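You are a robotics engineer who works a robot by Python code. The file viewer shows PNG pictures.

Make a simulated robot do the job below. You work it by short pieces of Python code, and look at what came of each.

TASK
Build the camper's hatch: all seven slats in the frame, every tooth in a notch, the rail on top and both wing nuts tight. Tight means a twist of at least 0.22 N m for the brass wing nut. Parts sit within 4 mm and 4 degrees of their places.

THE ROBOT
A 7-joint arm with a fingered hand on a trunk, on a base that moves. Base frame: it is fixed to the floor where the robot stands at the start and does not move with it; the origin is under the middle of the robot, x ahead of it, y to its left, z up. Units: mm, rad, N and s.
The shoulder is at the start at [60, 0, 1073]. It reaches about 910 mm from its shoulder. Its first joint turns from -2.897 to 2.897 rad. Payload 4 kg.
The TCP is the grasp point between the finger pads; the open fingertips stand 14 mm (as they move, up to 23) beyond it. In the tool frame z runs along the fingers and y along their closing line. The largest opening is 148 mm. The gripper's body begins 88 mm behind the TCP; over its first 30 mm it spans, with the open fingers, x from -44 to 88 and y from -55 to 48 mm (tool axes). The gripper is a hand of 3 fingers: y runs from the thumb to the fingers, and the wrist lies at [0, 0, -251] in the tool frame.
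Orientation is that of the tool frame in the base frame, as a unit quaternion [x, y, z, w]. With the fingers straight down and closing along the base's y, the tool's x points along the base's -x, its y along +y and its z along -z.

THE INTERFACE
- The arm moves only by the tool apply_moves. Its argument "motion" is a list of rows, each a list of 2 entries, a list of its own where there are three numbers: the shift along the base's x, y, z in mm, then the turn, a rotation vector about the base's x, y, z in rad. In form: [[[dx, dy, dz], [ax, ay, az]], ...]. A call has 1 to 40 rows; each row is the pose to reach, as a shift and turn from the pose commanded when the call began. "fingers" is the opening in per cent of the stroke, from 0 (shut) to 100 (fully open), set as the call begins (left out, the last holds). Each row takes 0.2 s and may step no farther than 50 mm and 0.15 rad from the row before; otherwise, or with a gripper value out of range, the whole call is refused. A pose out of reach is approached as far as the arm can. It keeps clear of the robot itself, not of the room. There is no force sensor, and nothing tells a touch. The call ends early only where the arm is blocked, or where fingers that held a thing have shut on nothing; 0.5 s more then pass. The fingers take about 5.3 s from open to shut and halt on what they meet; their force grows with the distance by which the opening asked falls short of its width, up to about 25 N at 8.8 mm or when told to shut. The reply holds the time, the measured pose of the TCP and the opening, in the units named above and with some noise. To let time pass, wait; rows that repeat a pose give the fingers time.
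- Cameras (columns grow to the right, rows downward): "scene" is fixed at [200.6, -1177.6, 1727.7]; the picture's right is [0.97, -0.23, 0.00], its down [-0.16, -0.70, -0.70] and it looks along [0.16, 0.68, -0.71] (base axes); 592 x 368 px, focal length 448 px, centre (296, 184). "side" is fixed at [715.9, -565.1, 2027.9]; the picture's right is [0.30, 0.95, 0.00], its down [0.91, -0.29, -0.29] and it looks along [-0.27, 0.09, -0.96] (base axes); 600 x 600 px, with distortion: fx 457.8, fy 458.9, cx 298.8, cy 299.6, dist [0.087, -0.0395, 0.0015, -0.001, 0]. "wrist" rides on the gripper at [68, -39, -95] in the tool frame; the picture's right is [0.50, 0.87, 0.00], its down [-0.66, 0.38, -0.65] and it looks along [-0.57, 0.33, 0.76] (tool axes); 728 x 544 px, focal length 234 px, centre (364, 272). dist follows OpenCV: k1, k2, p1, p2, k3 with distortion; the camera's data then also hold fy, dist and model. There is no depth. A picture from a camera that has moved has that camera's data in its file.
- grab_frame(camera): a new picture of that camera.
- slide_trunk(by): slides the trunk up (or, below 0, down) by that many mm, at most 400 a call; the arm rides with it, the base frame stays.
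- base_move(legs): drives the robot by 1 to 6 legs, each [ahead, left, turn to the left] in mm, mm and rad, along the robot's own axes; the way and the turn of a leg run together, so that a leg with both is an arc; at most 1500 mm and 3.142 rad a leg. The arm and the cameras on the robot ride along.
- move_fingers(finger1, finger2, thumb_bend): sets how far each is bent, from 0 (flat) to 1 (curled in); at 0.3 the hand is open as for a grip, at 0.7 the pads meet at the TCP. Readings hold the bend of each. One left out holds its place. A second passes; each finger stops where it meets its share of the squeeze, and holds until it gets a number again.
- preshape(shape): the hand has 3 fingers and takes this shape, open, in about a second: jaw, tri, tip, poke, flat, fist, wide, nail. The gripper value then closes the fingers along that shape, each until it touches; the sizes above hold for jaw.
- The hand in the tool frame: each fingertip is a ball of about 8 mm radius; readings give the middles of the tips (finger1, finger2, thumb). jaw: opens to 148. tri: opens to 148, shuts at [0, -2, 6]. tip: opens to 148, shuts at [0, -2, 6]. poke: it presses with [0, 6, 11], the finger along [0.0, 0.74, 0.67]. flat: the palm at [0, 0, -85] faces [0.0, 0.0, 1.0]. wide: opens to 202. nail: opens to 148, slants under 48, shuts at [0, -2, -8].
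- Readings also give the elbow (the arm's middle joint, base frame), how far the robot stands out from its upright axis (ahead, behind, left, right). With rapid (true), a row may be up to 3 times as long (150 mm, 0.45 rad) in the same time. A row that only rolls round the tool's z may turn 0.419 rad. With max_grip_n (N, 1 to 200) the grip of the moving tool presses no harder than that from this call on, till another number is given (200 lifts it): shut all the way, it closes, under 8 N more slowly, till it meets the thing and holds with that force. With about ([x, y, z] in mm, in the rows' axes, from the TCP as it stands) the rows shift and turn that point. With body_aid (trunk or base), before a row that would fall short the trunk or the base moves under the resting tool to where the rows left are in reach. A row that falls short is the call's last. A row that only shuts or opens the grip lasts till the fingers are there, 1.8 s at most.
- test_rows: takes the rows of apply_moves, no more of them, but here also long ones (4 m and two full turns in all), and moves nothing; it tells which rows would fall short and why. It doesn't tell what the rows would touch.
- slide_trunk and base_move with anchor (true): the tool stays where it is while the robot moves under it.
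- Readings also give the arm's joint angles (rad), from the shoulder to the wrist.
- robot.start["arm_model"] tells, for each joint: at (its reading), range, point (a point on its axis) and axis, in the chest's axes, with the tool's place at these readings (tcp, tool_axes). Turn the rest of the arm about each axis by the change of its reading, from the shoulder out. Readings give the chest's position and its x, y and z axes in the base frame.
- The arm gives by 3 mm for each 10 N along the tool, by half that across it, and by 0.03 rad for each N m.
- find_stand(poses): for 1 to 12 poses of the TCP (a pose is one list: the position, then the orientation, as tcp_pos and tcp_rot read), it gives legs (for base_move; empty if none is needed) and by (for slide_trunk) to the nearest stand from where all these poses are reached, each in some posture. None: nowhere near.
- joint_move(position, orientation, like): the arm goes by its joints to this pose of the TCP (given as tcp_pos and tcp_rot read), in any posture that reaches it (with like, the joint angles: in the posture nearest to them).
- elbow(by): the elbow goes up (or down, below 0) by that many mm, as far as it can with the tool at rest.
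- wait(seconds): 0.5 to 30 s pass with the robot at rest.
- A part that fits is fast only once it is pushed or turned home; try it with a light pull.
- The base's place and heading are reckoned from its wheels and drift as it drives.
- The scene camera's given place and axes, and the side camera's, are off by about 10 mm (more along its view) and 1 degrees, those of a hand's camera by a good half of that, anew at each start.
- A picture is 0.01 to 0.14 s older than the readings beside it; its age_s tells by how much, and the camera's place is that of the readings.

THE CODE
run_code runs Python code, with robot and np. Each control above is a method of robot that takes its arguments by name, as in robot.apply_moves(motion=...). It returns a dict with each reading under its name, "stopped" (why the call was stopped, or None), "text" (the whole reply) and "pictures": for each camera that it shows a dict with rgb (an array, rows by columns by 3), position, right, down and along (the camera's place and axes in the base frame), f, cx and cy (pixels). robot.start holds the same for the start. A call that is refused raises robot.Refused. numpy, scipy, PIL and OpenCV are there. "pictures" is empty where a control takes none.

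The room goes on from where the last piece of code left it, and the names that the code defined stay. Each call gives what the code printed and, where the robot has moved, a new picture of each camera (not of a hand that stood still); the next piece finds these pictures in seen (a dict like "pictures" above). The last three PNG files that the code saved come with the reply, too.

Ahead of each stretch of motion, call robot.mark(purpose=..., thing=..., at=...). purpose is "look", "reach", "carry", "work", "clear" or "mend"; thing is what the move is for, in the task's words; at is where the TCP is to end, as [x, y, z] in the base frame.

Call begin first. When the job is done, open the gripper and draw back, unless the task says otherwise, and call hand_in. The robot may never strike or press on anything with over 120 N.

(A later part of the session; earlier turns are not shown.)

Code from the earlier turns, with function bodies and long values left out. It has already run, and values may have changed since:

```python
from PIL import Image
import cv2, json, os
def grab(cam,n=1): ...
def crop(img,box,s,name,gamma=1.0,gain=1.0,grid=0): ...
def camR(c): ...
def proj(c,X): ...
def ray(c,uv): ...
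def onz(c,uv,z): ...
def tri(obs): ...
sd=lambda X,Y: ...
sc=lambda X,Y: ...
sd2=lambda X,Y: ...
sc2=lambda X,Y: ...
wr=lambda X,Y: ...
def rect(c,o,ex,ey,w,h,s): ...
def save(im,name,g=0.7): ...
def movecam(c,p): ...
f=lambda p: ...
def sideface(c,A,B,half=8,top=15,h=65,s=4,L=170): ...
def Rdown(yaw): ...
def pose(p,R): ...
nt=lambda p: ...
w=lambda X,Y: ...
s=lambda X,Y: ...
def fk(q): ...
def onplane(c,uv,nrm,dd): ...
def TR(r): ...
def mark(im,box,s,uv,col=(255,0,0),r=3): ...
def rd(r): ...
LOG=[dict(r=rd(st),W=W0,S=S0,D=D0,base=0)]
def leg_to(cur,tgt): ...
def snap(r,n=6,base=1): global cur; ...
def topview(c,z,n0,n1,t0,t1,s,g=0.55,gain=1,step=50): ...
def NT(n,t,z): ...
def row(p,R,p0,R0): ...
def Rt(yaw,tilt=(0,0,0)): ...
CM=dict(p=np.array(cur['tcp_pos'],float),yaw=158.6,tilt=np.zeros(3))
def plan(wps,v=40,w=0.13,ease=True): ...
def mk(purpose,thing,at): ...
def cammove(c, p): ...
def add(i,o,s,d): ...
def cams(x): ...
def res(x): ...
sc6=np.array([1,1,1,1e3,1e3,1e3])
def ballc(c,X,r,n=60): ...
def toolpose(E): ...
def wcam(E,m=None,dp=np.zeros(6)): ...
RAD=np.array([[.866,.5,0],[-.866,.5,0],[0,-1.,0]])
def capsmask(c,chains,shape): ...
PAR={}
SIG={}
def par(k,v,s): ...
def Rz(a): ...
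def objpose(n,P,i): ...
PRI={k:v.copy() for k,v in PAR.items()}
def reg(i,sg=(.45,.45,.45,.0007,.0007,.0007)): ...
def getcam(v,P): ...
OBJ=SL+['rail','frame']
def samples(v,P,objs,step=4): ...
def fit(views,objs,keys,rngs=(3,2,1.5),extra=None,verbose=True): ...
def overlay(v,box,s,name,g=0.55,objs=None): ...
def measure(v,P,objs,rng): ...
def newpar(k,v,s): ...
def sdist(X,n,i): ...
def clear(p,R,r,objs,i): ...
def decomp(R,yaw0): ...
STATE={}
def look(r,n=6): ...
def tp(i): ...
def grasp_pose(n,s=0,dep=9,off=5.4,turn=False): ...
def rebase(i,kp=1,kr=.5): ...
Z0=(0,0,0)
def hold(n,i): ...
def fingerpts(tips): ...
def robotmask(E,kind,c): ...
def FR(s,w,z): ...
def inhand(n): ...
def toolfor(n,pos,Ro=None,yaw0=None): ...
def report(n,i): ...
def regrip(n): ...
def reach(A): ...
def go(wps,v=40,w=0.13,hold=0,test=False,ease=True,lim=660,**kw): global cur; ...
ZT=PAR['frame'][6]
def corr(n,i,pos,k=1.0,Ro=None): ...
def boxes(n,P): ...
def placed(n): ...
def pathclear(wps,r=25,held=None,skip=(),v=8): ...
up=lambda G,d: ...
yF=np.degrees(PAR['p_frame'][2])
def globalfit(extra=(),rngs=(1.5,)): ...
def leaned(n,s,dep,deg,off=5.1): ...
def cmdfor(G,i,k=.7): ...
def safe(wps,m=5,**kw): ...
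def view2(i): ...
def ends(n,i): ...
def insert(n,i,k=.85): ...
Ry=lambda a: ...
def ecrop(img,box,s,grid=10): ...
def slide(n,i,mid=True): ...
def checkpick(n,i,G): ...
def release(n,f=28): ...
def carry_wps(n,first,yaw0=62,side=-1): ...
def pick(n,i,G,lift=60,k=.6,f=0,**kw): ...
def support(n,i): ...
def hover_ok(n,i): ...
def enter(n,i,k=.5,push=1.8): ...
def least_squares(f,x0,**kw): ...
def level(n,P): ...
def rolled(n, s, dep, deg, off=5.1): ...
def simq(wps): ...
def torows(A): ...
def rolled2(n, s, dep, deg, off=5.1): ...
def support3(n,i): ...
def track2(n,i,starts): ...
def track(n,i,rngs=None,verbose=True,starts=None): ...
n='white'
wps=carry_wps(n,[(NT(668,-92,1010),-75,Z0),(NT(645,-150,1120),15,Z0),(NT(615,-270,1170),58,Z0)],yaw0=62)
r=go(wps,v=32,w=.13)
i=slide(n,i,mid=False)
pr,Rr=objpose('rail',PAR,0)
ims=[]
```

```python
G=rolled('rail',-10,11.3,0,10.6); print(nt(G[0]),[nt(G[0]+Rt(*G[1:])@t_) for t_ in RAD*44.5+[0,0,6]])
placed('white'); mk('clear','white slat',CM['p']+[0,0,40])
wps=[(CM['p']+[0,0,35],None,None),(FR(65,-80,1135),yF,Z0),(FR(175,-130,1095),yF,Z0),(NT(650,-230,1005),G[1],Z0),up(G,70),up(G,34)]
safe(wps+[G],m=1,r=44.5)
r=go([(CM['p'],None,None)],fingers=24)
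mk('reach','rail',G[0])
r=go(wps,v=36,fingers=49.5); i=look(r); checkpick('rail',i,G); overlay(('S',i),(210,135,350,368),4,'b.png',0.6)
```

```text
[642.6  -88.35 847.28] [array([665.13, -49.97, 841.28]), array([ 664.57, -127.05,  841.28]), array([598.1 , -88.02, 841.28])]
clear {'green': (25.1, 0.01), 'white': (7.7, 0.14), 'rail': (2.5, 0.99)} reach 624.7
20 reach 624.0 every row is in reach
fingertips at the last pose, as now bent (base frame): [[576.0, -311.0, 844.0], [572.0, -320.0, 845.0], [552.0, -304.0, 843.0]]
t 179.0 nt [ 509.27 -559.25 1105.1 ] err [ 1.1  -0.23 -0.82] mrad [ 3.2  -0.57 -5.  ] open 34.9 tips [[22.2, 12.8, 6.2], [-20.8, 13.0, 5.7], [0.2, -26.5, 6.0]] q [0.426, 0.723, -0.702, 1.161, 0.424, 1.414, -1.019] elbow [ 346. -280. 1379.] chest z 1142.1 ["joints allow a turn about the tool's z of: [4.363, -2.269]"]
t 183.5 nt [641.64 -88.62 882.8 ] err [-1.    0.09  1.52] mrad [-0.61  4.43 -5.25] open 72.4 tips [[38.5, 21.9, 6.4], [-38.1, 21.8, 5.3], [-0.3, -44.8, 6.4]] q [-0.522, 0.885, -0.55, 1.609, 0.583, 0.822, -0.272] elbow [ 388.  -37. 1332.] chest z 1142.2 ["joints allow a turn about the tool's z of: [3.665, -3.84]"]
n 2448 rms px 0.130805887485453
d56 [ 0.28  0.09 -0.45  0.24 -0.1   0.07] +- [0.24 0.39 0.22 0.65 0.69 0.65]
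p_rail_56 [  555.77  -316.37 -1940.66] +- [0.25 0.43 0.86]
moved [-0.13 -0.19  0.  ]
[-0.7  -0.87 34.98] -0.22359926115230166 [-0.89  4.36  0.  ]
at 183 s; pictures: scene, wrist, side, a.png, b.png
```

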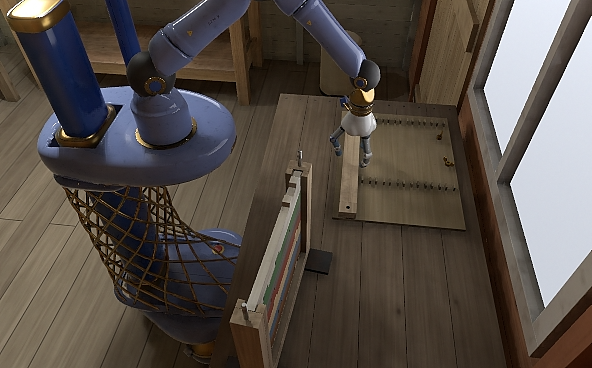

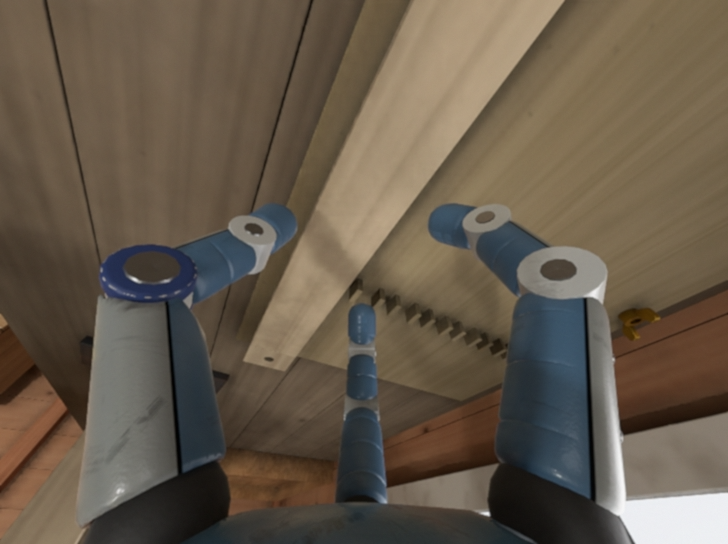

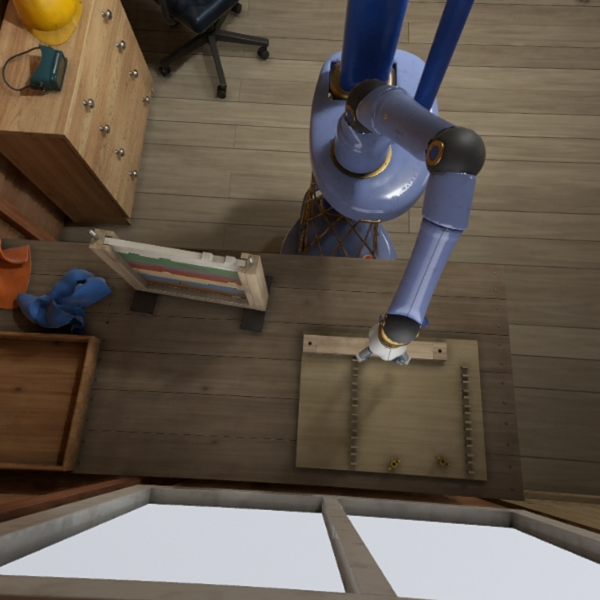

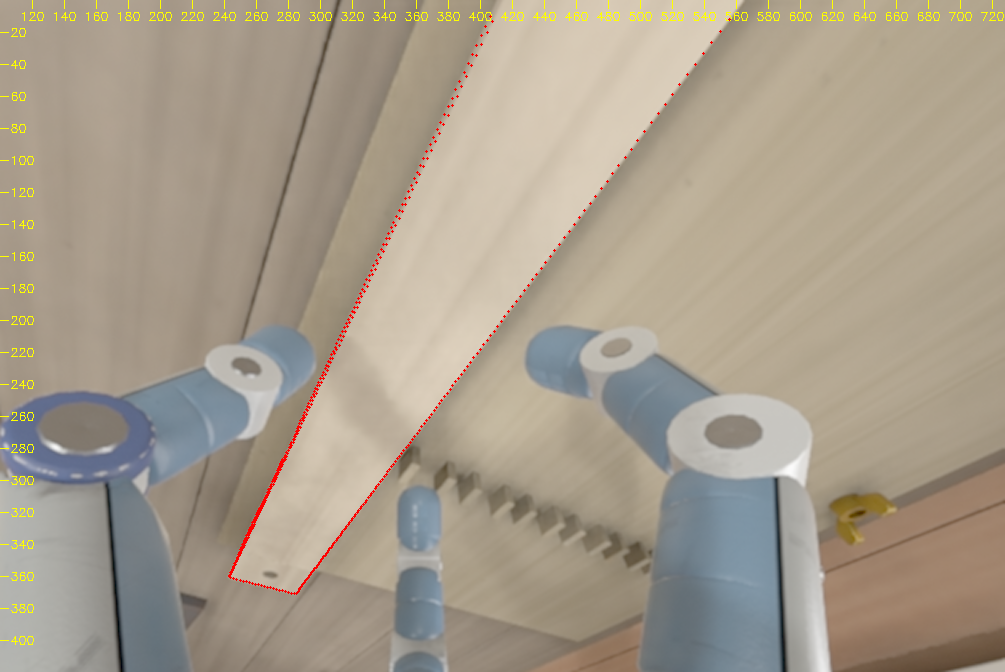

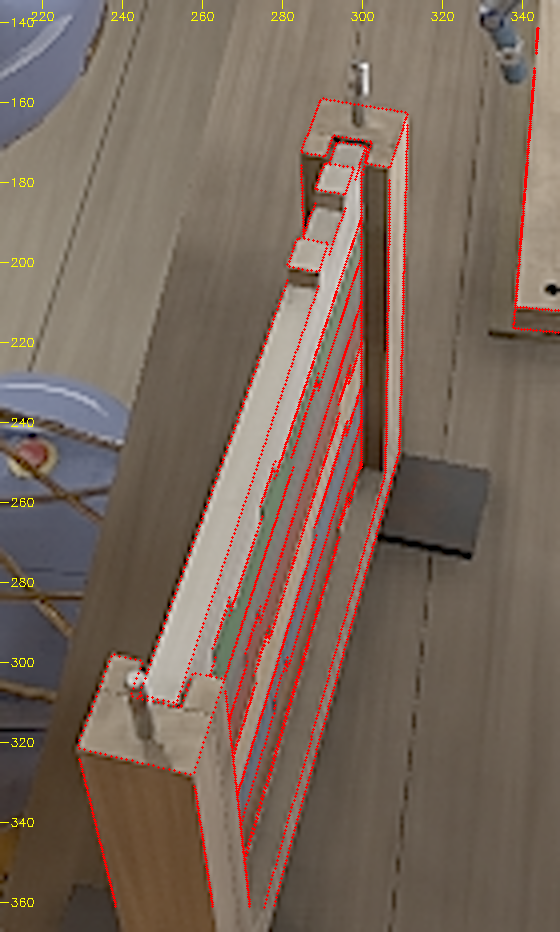

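```python
n='rail'; Gc=cmdfor(G,i,.4); h=CM['p'][2]-Gc[0][2]
r=go([up(Gc,h*.7),Gc],v=11)
r=go([Gc],fingers=36); i=look(r); print(nt(tp(i)[0]-G[0]))
hold(n,i); SIG['g_rail'][1]=8; LOG[i]['state']=dict(STATE); track(n,i); print(PAR['g_rail'],PRI['g_rail'])
overlay(('W',i),(150,0,620,420),2,'a.png',0.5)
```

```text
t 184.8 nt [641.89 -87.88 848.2 ] err [-0.88  0.47  1.31] mrad [ 1.82  5.65 -6.81] open 72.4 tips [[38.5, 21.9, 6.4], [-38.1, 21.8, 5.3], [-0.3, -44.8, 6.4]] q [-0.492, 0.949, -0.508, 1.593, 0.609, 0.764, -0.288] elbow [ 403.  -35. 1313.] chest z 1142.2 ["joints allow a turn about the tool's z of: [3.665, -3.84]"]
t 186.3 nt [642.17 -87.77 848.1 ] err [-0.58  0.47  1.21] mrad [ 1.82  5.65 -6.81] open 52.8 tips [[18.9, 15.7, 3.3], [-19.7, 16.0, 3.0], [0.5, -38.9, 6.7]] q [-0.492, 0.949, -0.508, 1.592, 0.609, 0.764, -0.288] elbow [ 403.  -35. 1313.] chest z 1142.2 ["joints allow a turn about the tool's z of: [3.665, -3.84]"]
[ 0.04 -0.32  1.35]
support 1.0
rail ends in frame [631.94 -55.64 832.35] [328.   -91.06 831.68] rot mrad [    6.56   -55.68 -3025.12]
[1.   0.98 0.38]
[ -9.7  -11.63  16.58  -0.04   0.     0.  ] [ -9.95 -10.62  17.6    0.     0.     0.  ]
at 186 s; pictures: scene, wrist, side, a.png
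```

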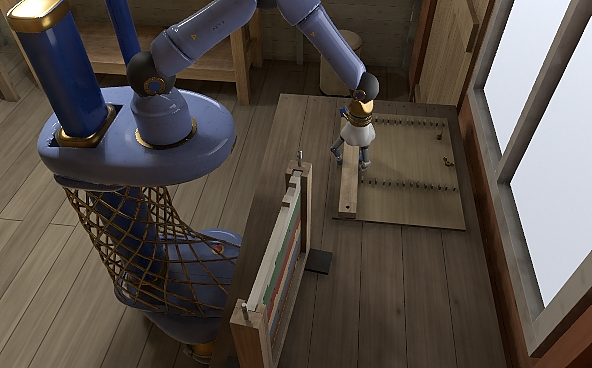

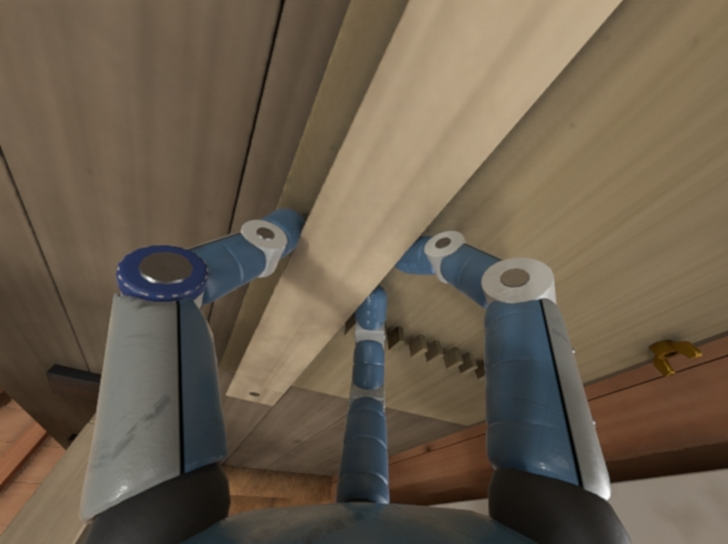

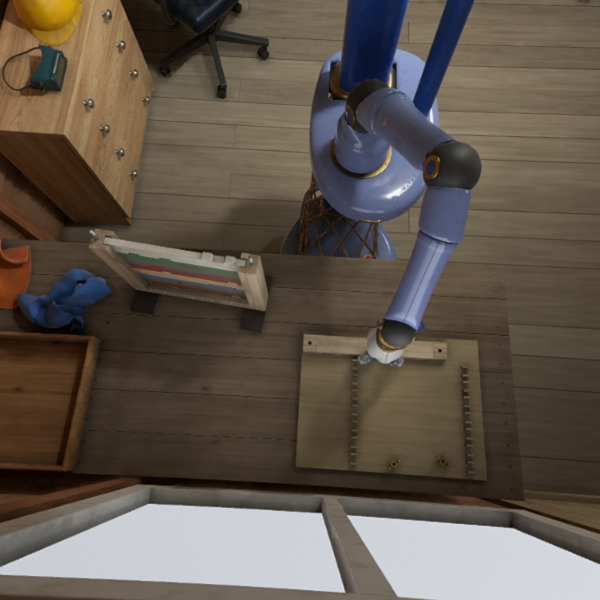

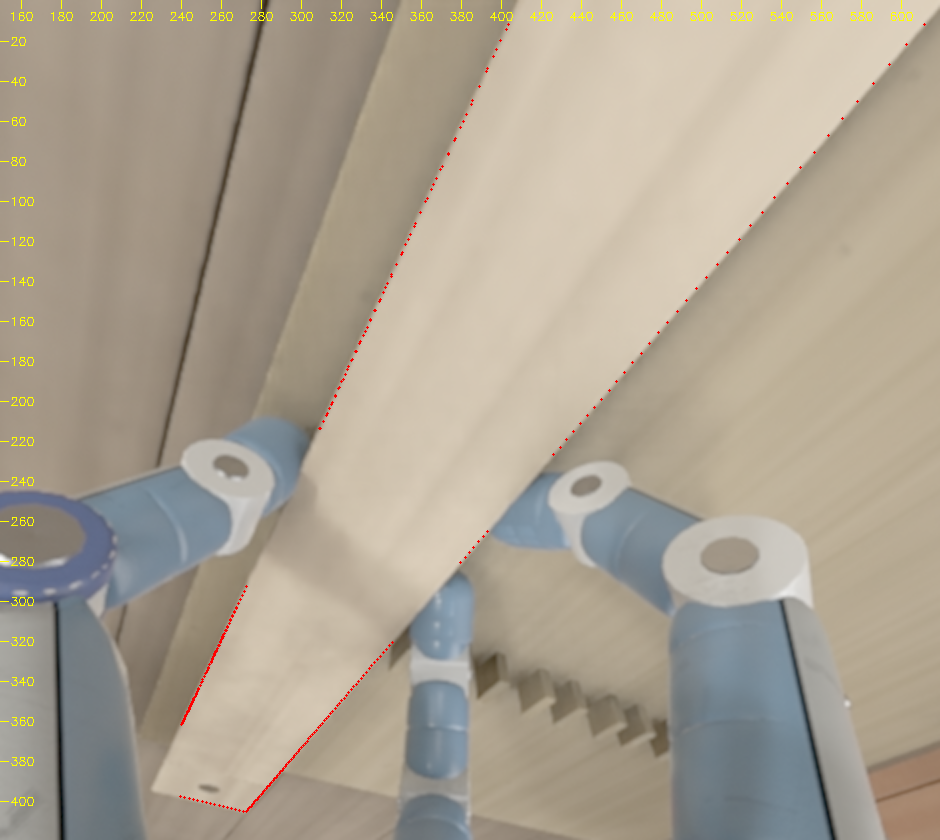

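```python
ZS=1158.; TR_=.02
mk('carry','rail',FR(0,0,1135))
r=go([up(Gc,55)],v=15); regrip(n); i=look(r); track(n,i); print(PAR[STATE[n]])
if support(n,i)<.5: raise RuntimeError('fit')
wps=[(NT(640,-100,1010),35,Z0),(NT(620,-160,1160),-50,Z0),toolfor(n,FR(230,-45,ZS+42),Ry(TR_),-118),toolfor(n,FR(30,-3,ZS+27),Ry(TR_),-118),toolfor(n,FR(1,0,ZS+11),Ry(TR_),-118)]
safe(wps,held=n,r=35)
r=go(wps,v=30,w=.12); regrip(n); i=look(r,10); track(n,i)
def holes(i):
    p,R=objpose('rail',PAR,i); F=Rz(PAR['p_frame'][2]).T; o=[F@(p+R@[s_,0,0]-FR(s_,0,ZS)) for s_ in(-167.1,167.1)]; print('holes vs stud tops',o); return o
holes(i)
overlay(('W',i),(170,280,370,440),6,'a.png',0.5); overlay(('S',i),(200,135,350,345),5,'b.png',0.6); overlay(('D',i),(70,200,280,290),6,'c.png',0.6)
```

```text
t 188.0 nt [644.83 -88.58 901.7 ] err [ 1.62 -1.23 -0.19] mrad [ 0.17  4.52 -6.81] open 55.6 tips [[26.7, 15.7, 5.3], [-27.5, 17.3, 4.7], [0.5, -38.9, 6.7]] q [-0.522, 0.848, -0.553, 1.597, 0.548, 0.857, -0.248] elbow [ 385.  -41. 1343.] chest z 1142.2 ["joints allow a turn about the tool's z of: [3.665, -3.84]"]
support 0.97
rail ends in frame [632.01 -56.48 883.75] [328.25 -93.41 881.73] rot mrad [   13.64   -59.65 -3020.14]
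[0.93 0.97 0.37]
[ -9.45 -10.96  19.28  -0.04   0.01  -0.01]
clear {'stud1': (8.7, 1.0), 'stud-1': (15.3, 1.0)} reach 610.7
34 reach 611.0 every row is in reach
fingertips at the last pose, as now bent (base frame): [[226.0, -723.0, 1183.0], [251.0, -676.0, 1182.0], [287.0, -727.0, 1184.0]]
t 196.3 nt [ 486.08 -572.55 1189.1 ] err [-1.29  0.16  1.17] mrad [-5.14  0.38  4.1 ] open 55.6 tips [[26.7, 15.7, 5.3], [-27.5, 17.3, 4.7], [0.5, -38.9, 6.7]] q [0.312, 0.827, -1.269, 1.031, 0.826, 1.7, 1.972] elbow [ 368. -272. 1362.] chest z 1142.2 ["joints allow a turn about the tool's z of: [1.047, -5.411]"]
support 0.86
rail ends in frame [-152.92   -0.01 1176.25] [ 152.99    0.88 1168.96] rot mrad [-14.37  23.8    3.08]
[0.86 0.75 0.55]
holes vs stud tops [array([ 0.08, -0.05, 18.58]), array([-0.01,  0.92, 10.63])]
at 196 s; pictures: scene, wrist, side, a.png, b.png, c.png
```

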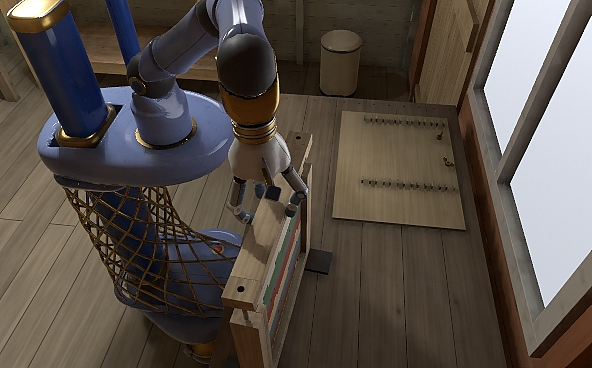

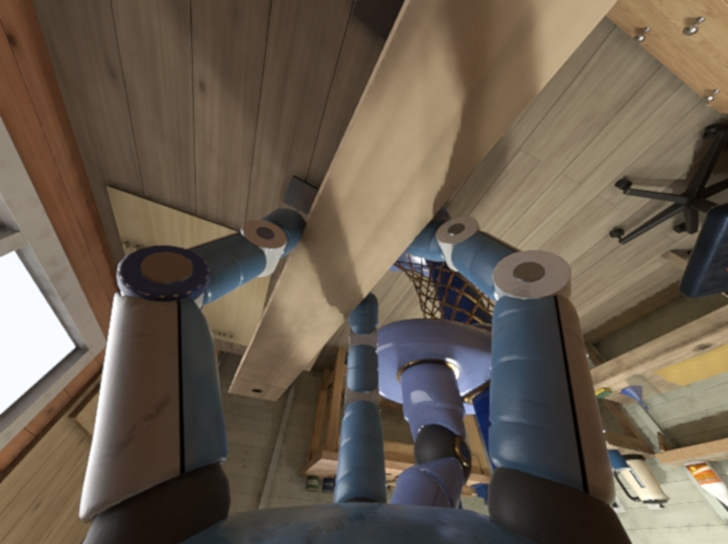

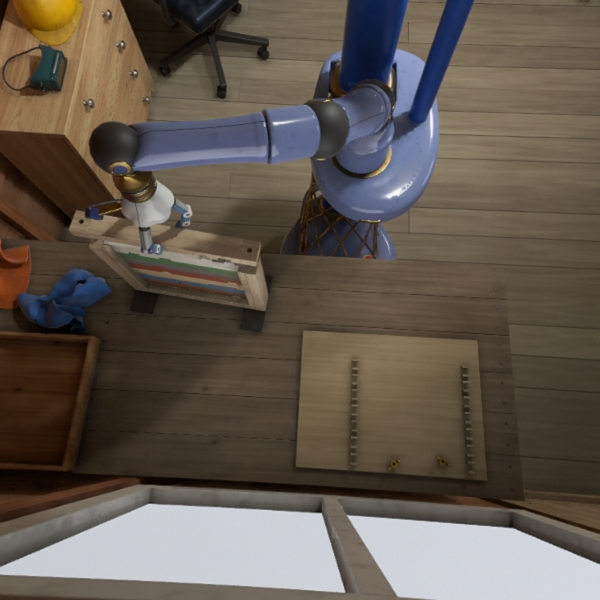

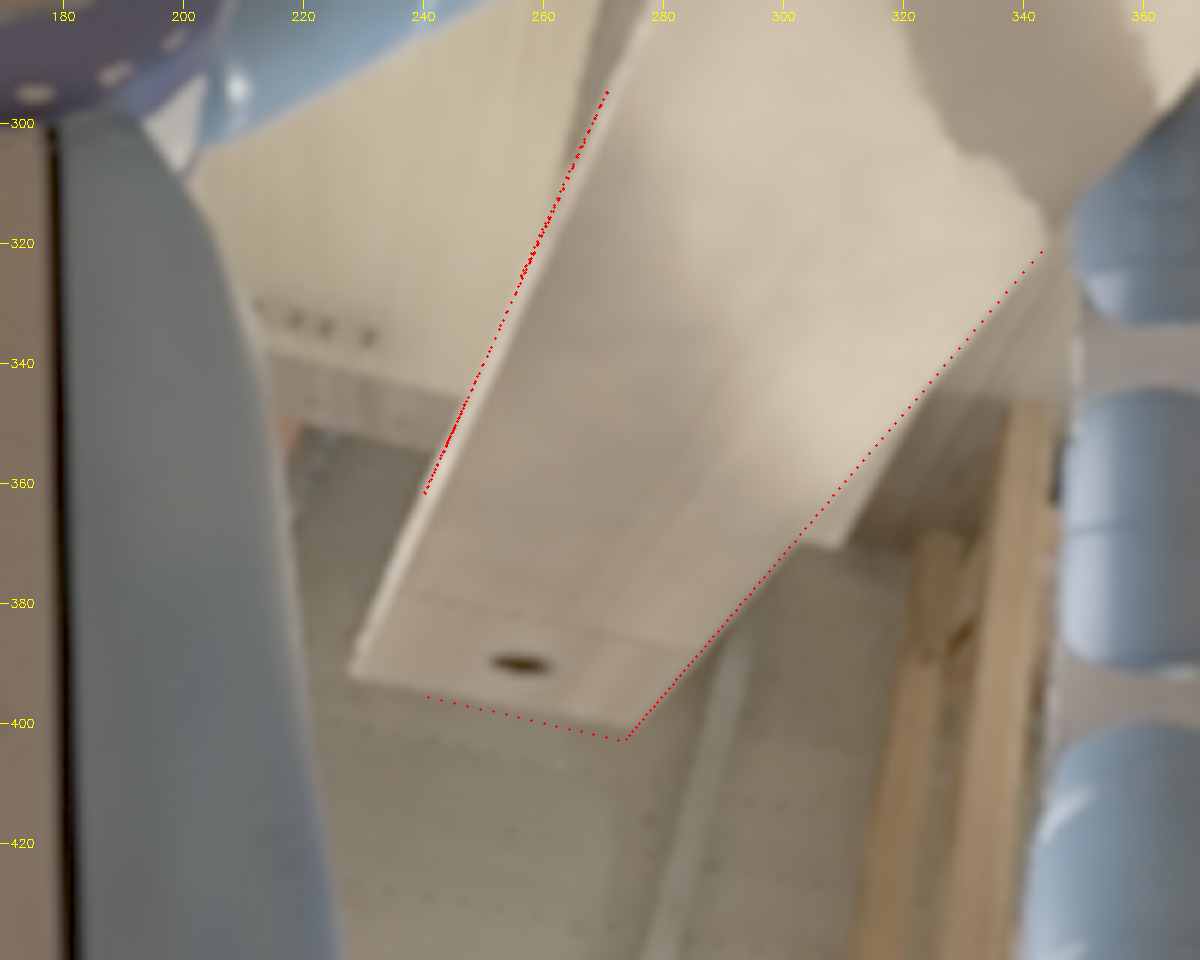

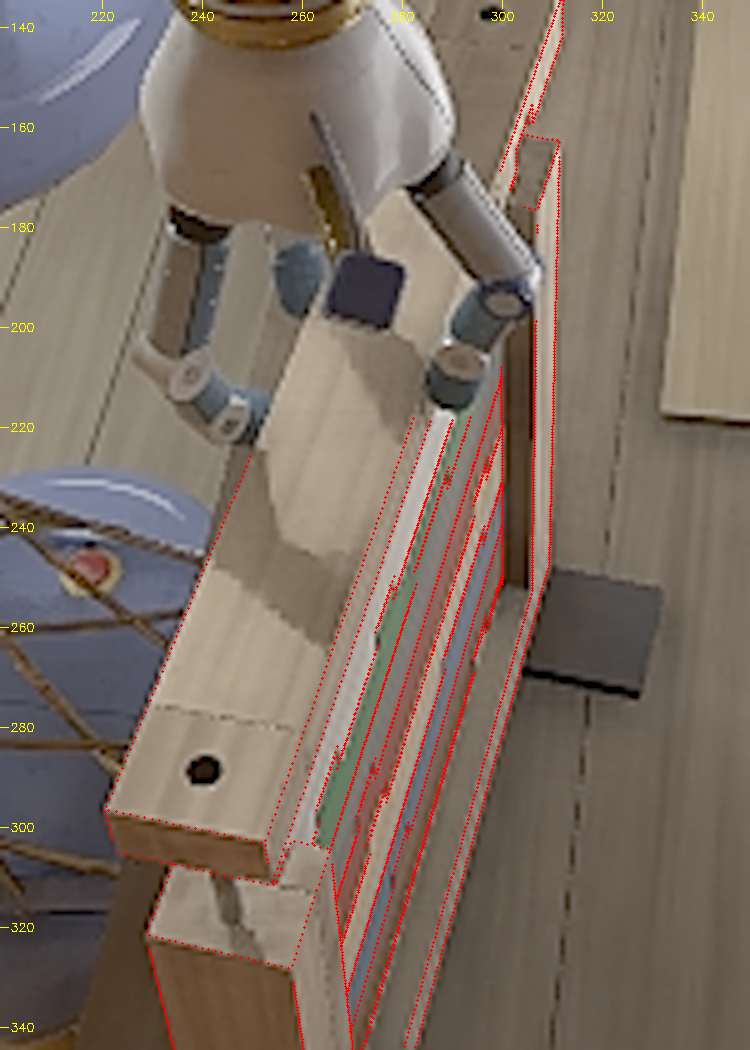

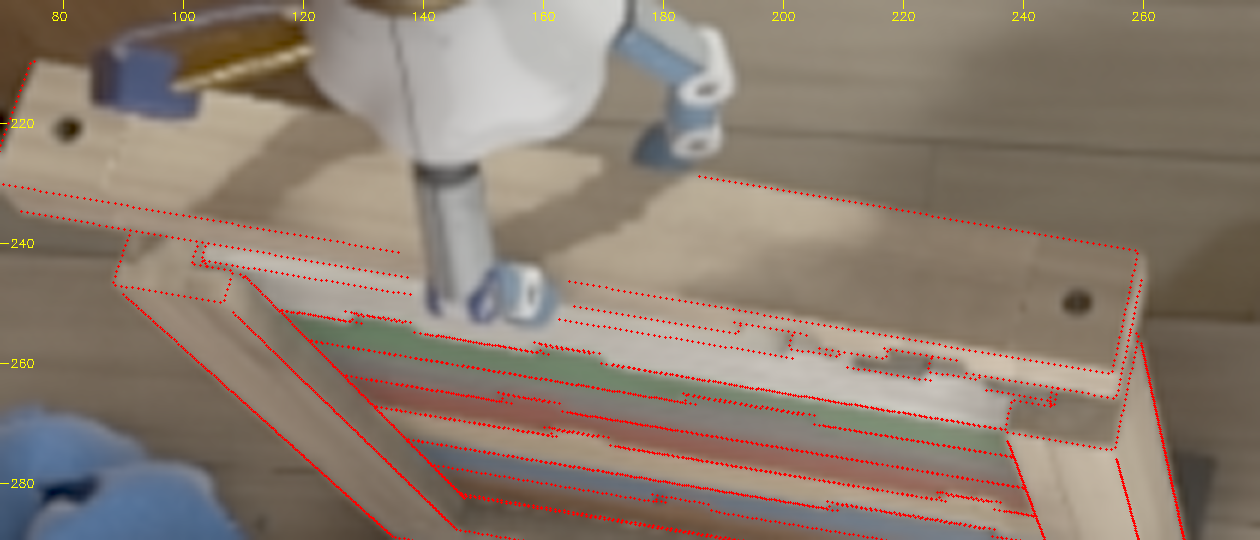

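```python
def darkc(img,uv,rad):
    g=((img/255)**2.2).mean(2); u,v=uv
    for it in range(3):
        x0,y0=int(round(u-rad[0])),int(round(v-rad[1])); sub=g[y0:y0+2*rad[1],x0:x0+2*rad[0]]; bg=np.median(np.r_[sub[0],sub[-1],sub[:,0],sub[:,-1]]); w_=np.clip(bg*.9-sub,0,None)
        yy,xx=np.mgrid[:sub.shape[0],:sub.shape[1]]; u,v=x0+.5+(w_*xx).sum()/w_.sum(),y0+.5+(w_*yy).sum()/w_.sum()
    return np.array([u,v])
HO=[('W',1,darkc(LOG[i]['W']['rgb'],(256.8,390.7),(8,4))),('S',-1,darkc(LOG[i]['S']['rgb'],(240.8,289),(6,6))),('S',1,darkc(LOG[i]['S']['rgb'],(297.4,137.8),(4,4))),('D',-1,darkc(LOG[i]['D']['rgb'],(81.2,221.5),(5,5))),('D',1,darkc(LOG[i]['D']['rgb'],(249.5,250.3),(5,5)))]
def hres(P):
    p,R=objpose('rail',P,i); return np.concatenate([(proj(getcam((kk,i),P),p+R@[sg*167.15,0,21.8])[0]-uv)/.12 for kk,sg,uv in HO])
print(HO,hres(PAR)*.12)
k=STATE[n]; g0=PAR[k].copy()
for dr in (0,.02,.04,-.02):
    PAR[k]=g0+[0,0,0,dr,.008,0]; fit([('W',i),('S',i),('D',i)],OBJ,['d%d'%i,k],rngs=(2.5,1.5),extra=hres,verbose=False); print(PAR[k]*sc6,support3(n,i),hres(PAR)*.12); report(n,i); holes(i)
overlay(('W',i),(170,280,370,440),6,'a.png',0.5)
```

```text
[('W', 1, array([257.28, 390.88])), ('S', -1, array([240.7 , 289.08])), ('S', 1, array([298.19, 137.74])), ('D', -1, array([ 82.13, 220.64])), ('D', 1, array([249.68, 250.3 ]))] [-2.02  1.38  0.48 -0.17  0.75 -0.29 -1.55  0.99 -0.93  0.19]
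[ -8.86 -12.28  18.4   27.92  10.    -4.62] [0.56 0.77 0.58] [ 0.02  0.13 -0.18 -0.3   0.07  0.15 -0.35  0.85 -0.15 -0.01]
rail ends in frame [-151.91    0.28 1174.36] [ 153.99    1.24 1166.8 ] rot mrad [-69.23  24.61   3.98]
holes vs stud tops [array([ 1.09,  0.23, 16.71]), array([0.99, 1.28, 8.45])]
[ -8.89 -12.3   18.44  33.5    9.81  -4.18] [0.54 0.77 0.57] [ 0.04  0.14 -0.21 -0.3   0.09  0.14 -0.33  0.84 -0.15  0.  ]
rail ends in frame [-151.9     0.2  1174.34] [ 154.      1.09 1166.83] rot mrad [-74.81  24.44   3.83]
holes vs stud tops [array([ 1.1 ,  0.16, 16.69]), array([1.  , 1.14, 8.48])]
[ -8.86 -12.28  18.4   26.94  10.04  -4.68] [0.56 0.77 0.58] [ 0.01  0.13 -0.17 -0.3   0.07  0.15 -0.35  0.85 -0.15 -0.01]
rail ends in frame [-151.91    0.29 1174.37] [ 153.99    1.26 1166.79] rot mrad [-68.26  24.64   4.  ]
holes vs stud tops [array([ 1.09,  0.25, 16.71]), array([0.99, 1.3 , 8.44])]
[ -9.19 -11.95  18.77  21.77   8.74  -3.71] [0.43 0.78 0.6 ] [ 0.04  0.1  -0.21 -0.25  0.12  0.1  -0.27  0.87 -0.14  0.01]
rail ends in frame [-151.85    0.49 1174.15] [ 154.06    1.3  1166.88] rot mrad [-63.11  23.65   3.39]
holes vs stud tops [array([ 1.15,  0.45, 16.48]), array([1.05, 1.33, 8.55])]
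at 196 s; pictures: a.png
```

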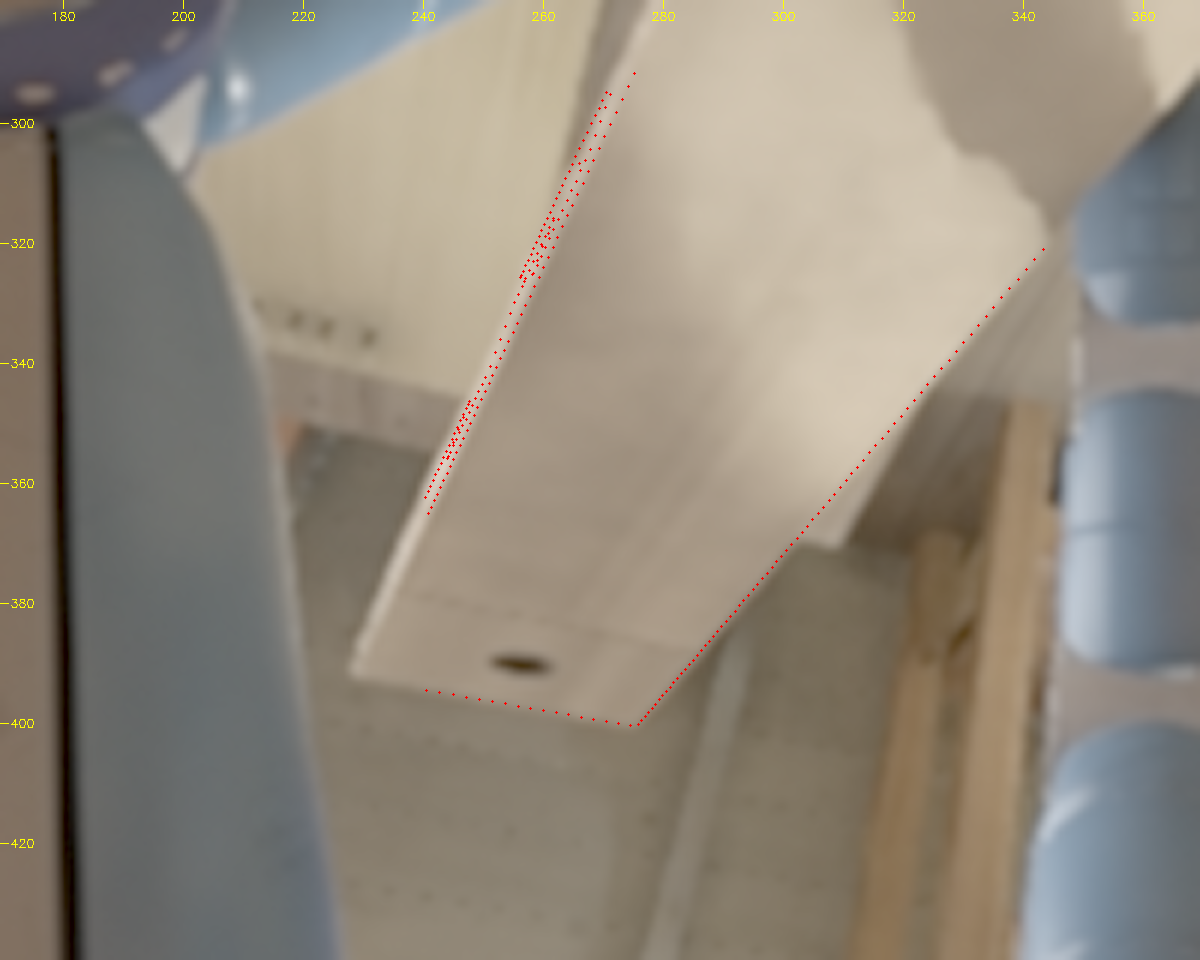

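```python
PAR[k]=g0+[0,0,0,.04,.008,0]; fit([('W',i),('S',i),('D',i)],OBJ,['d%d'%i,k],rngs=(2.5,1.5),extra=hres,verbose=False)
def trackrail(i,usehole=True):
    k=LOG[i]['state']['rail']; p,R=objpose('rail',PAR,i); H=[]
    for kk,sg,rad in (('W',1,(8,4)),('S',-1,(6,6)),('S',1,(4,4)),('D',1,(4,4))):
        H.append((kk,sg,darkc(LOG[i][kk]['rgb'],proj(getcam((kk,i),PAR),p+R@[sg*167.15,0,21.8])[0],rad)))
    def hres(P):
        p,R=objpose('rail',P,i); return np.concatenate([(proj(getcam((kk,i),P),p+R@[sg*167.15,0,21.8])[0]-uv)/.12 for kk,sg,uv in H])
    print('hole res before',hres(PAR)*.12)
    fit([('W',i),('S',i),('D',i)],OBJ,['d%d'%i,k],rngs=(3,2,1.5),extra=hres if usehole else None,verbose=False); print(PAR[k]*sc6,support3('rail',i),hres(PAR)*.12); report('rail',i)
    a=overlay(('W',i),(190,290,340,440),5,None,0.5); b=overlay(('S',i),(200,195,350,345),5,None,0.6); Image.fromarray(np.hstack([a,b])).save('a.png'); return holes(i)
r=go([corr(n,i,FR(0,0,ZS+6.5),.6,Ry(TR_))],v=4,w=.03); regrip(n); i=look(r,10); o=trackrail(i)
```

```text
t 197.4 nt [ 487.97 -573.01 1183.1 ] err [-0.33  0.32  0.22] mrad [-6.9  -3.95 -0.16] open 55.6 tips [[26.7, 15.7, 5.3], [-27.5, 17.3, 4.7], [0.5, -38.9, 6.7]] q [0.339, 0.867, -1.26, 0.96, 0.808, 1.747, 2.007] elbow [ 369. -279. 1353.] chest z 1142.2 ["joints allow a turn about the tool's z of: [1.047, -5.411]"]
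hole res before [-0.19  0.11  0.23  0.19  0.18  0.45 -0.53  0.18]
[ -8.77 -12.23  18.3   18.8   10.78  -5.87] [0.55 0.75 0.44] [-0.07  0.08  0.15 -0.17 -0.08  0.22 -0.2  -0.06]
rail ends in frame [-152.58    0.51 1168.04] [ 153.35   -0.14 1161.19] rot mrad [ 2.94 22.4  -2.16]
holes vs stud tops [array([ 0.43,  0.54, 10.36]), array([ 0.34, -0.17,  2.87])]
at 197 s; pictures: scene, wrist, side, a.png
```

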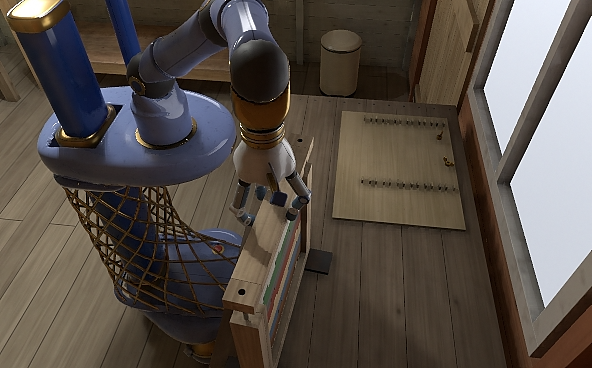

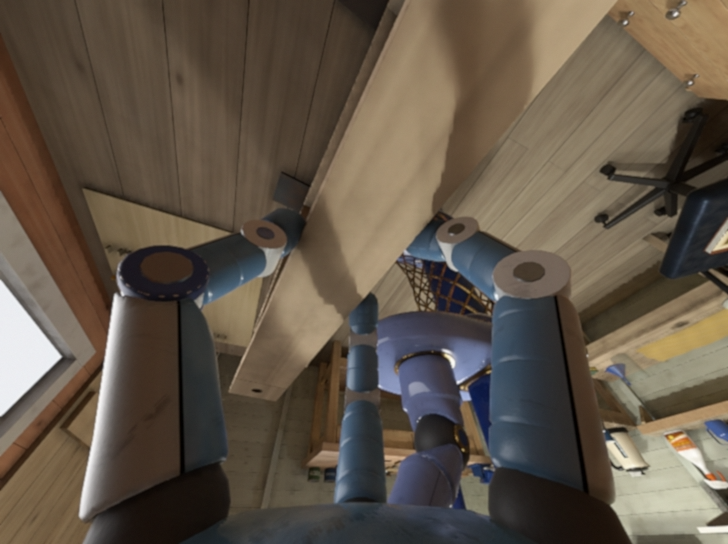

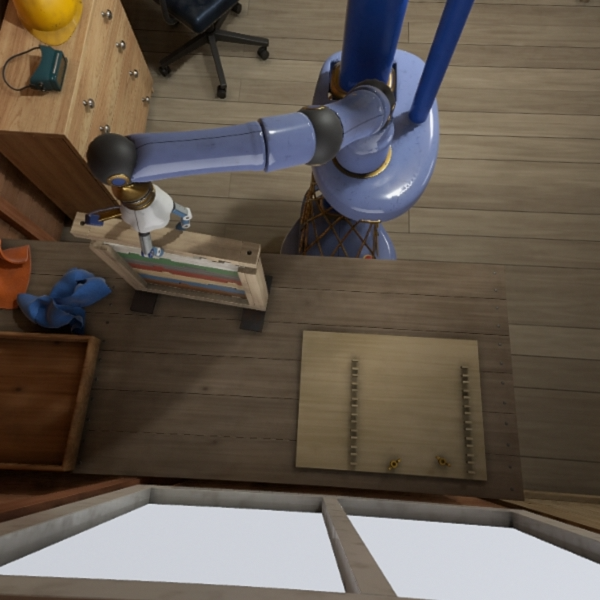

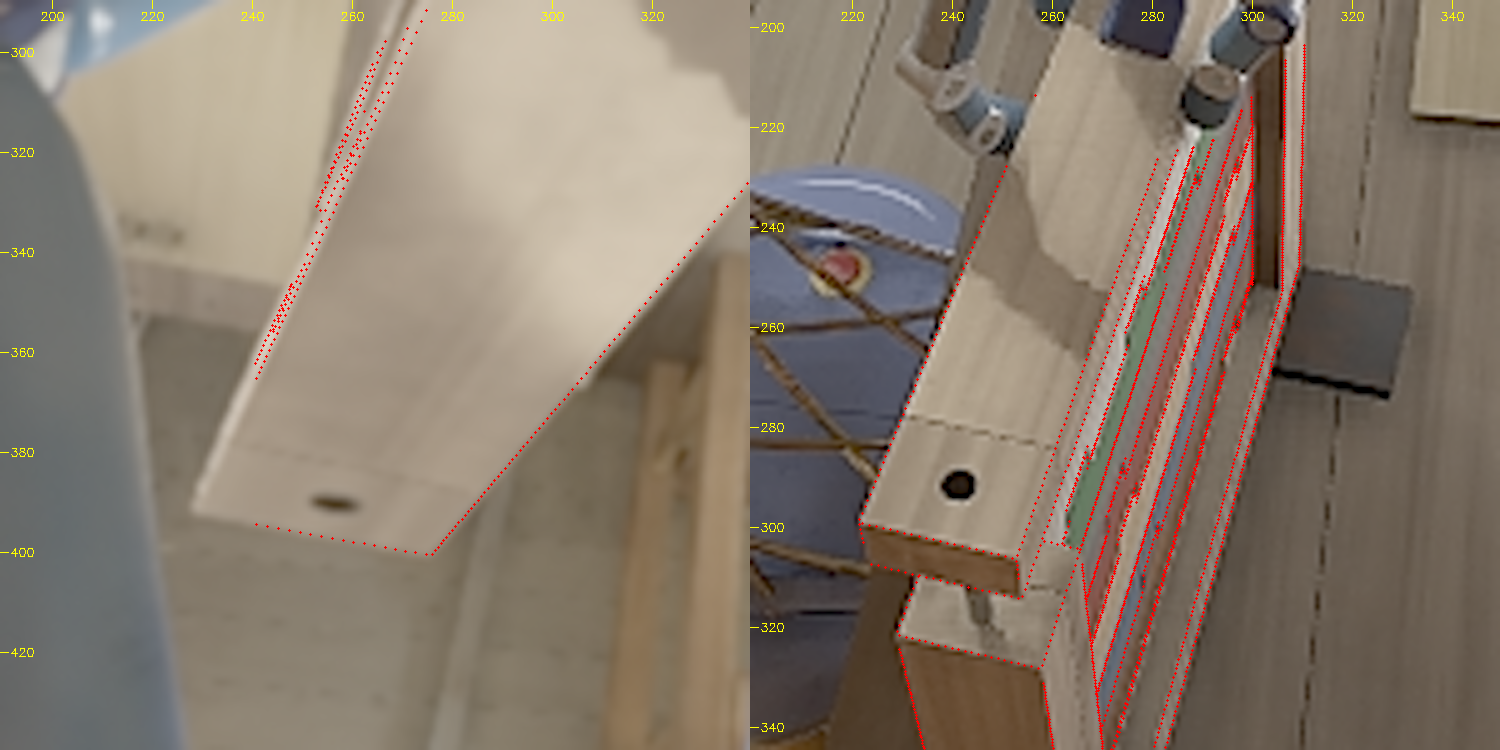

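```python
r=go([corr(n,i,FR(0,0,ZS-1),.8,Ry(TR_)),corr(n,i,FR(0,0,ZS-10),.8,Ry(.008))],v=3,w=.03); regrip(n); i=look(r,8); o=trackrail(i)
```

```text
t 199.5 nt [ 487.85 -574.12 1165.4 ] err [-0.47 -0.31 -0.78] mrad [ 0.49 -4.46 -3.43] open 55.6 tips [[26.7, 15.7, 5.3], [-27.5, 17.3, 4.7], [0.5, -38.9, 6.7]] q [0.335, 0.878, -1.244, 1.002, 0.815, 1.721, 1.991] elbow [ 375. -278. 1347.] chest z 1142.2 ["joints allow a turn about the tool's z of: [1.047, -5.411]"]
hole res before [-0.23  0.15  1.38  0.41  0.78  0.32 -0.94  0.57]
[ -9.19 -12.24  18.49  35.09  10.85  -5.16] [0.55 0.68 0.59] [-0.02  0.1   0.15 -0.17 -0.06  0.16 -0.28 -0.06]
rail ends in frame [-152.08    1.11 1147.61] [ 153.92    0.43 1146.85] rot mrad [-15.46   2.5   -2.22]
holes vs stud tops [array([  0.92,   1.15, -10.36]), array([  0.92,   0.4 , -11.19])]
at 199 s; pictures: scene, wrist, side, a.png
```

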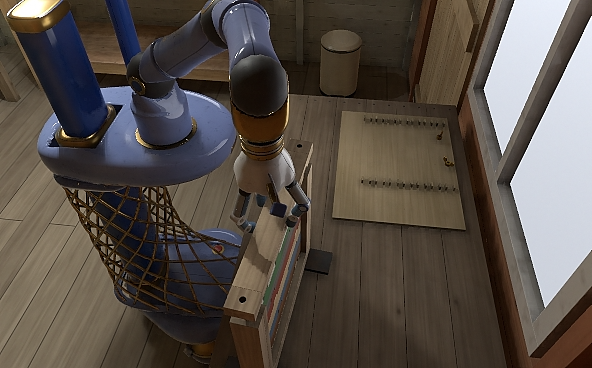

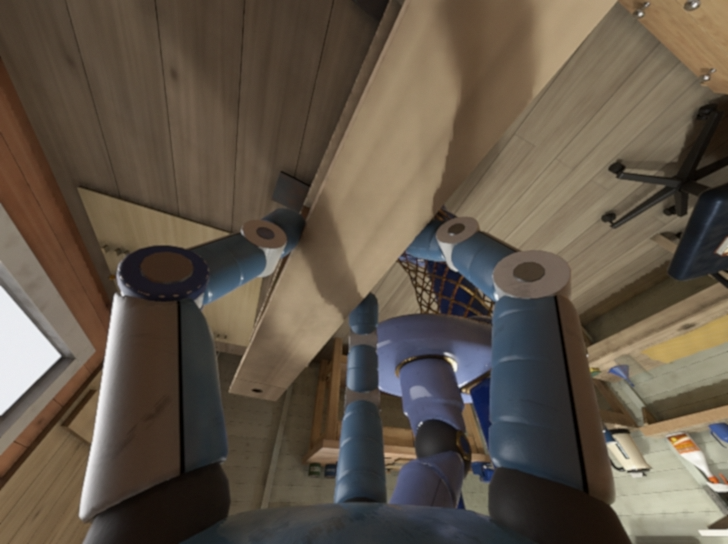

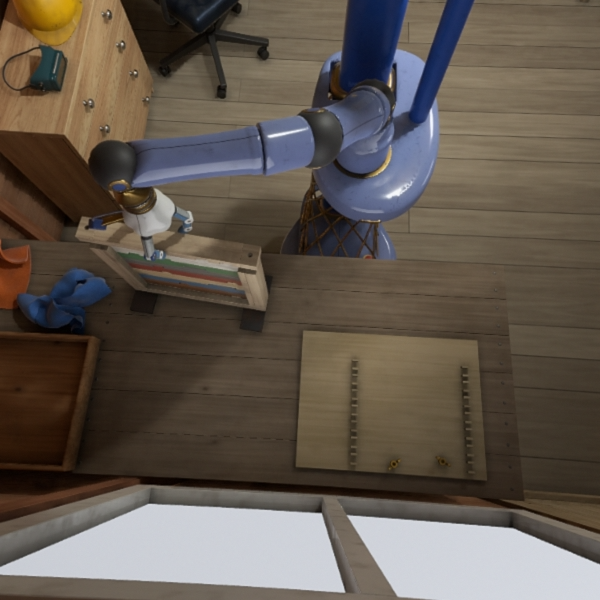

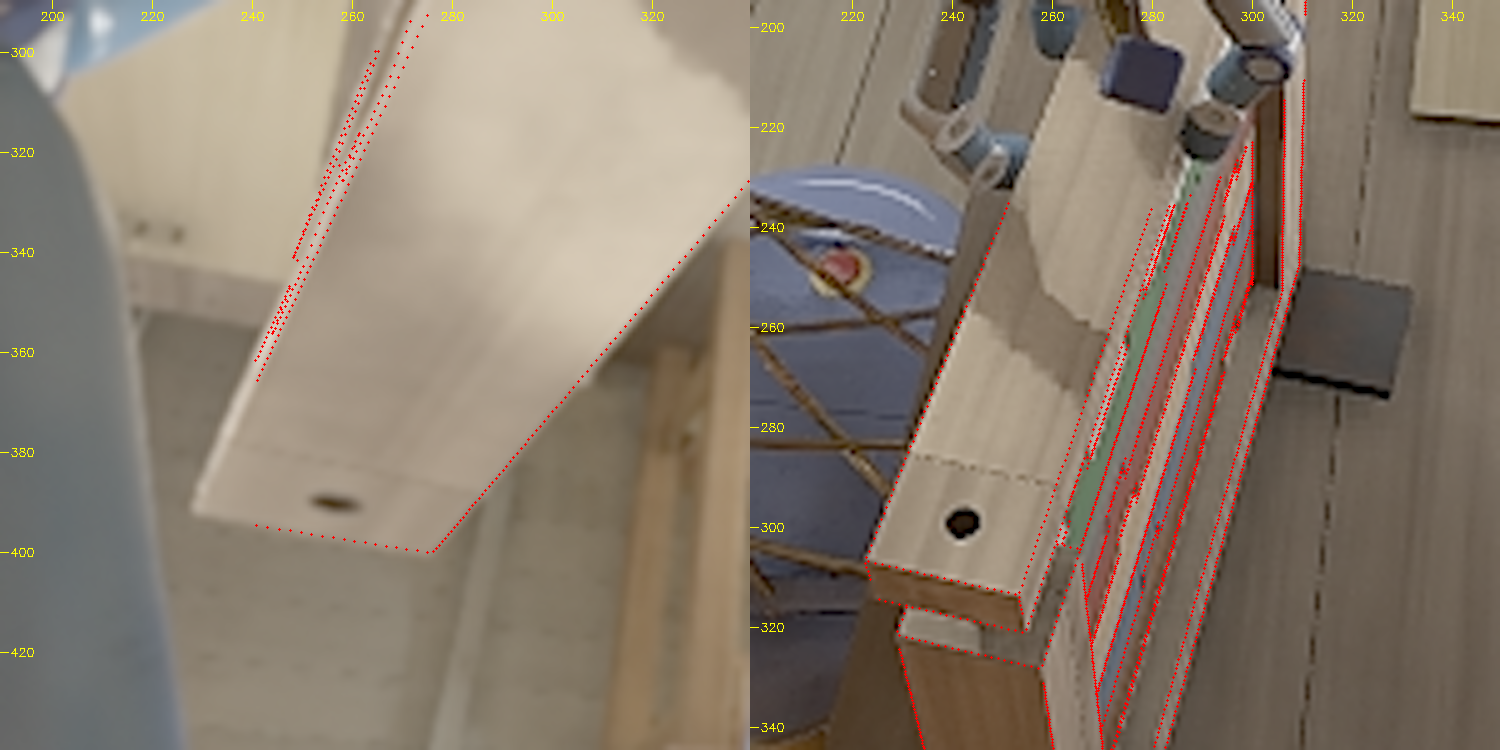

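```python
r=go([corr(n,i,FR(0,0,ZT-1),.8)],v=7,w=.03); regrip(n); i=look(r,8); o=trackrail(i,False)
NV=[3,4,5,7,14,24,26,33,37,39,46,52,56,57,58]
N1=NT(911,-50,840); N2=NT(905,68,840)
for nm,N in (('b.png',N1),('c.png',N2)):
    tiles=[]
    for a in NV:
        c=getcam(('W',a),PAR); u=proj(c,N)[0]
        if not(10<u[0]<718 and 5<u[1]<534): continue
        x0=int(np.clip(u[0]-40,0,648)); y0=int(np.clip(u[1]-40,0,464)); im=crop(c['rgb'],(x0,y0,x0+80,y0+80),4,None,.6); cv2.putText(im,'%d %d %d'%(a,x0,y0),(5,15),0,.5,(255,0,0),1); tiles.append(im)
    while len(tiles)%4: tiles.append(tiles[0]*0)
    Image.fromarray(np.vstack([np.hstack(tiles[j:j+4]) for j in range(0,len(tiles),4)])).save(nm)
```

```text
t 201.1 nt [ 488.29 -574.7  1138.4 ] err [-0.52 -0.01  2.16] mrad [-1.68  2.34 -4.08] open 55.6 tips [[26.7, 15.7, 5.3], [-27.5, 17.3, 4.7], [0.5, -38.9, 6.7]] q [0.312, 0.906, -1.232, 1.065, 0.81, 1.66, 1.976] elbow [ 384. -274. 1342.] chest z 1142.2 ["joints allow a turn about the tool's z of: [1.047, -5.411]"]
hole res before [-0.31 -2.56  0.24 -0.97  0.54  1.14  1.32  2.27]
[ -9.07 -12.18  18.03  16.67   5.9   -5.24] [0.38 0.53 0.56] [-1.08 -1.22 -0.21 -0.79  0.19  0.69  1.21  1.75]
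rail ends in frame [-154.05    0.55 1119.57] [ 151.95    0.17 1119.5 ] rot mrad [21.25  0.21 -1.27]
holes vs stud tops [array([ -1.05,   0.57, -38.43]), array([ -1.05,   0.15, -38.5 ])]
at 201 s; pictures: scene, wrist, side, a.png, b.png, c.png
```

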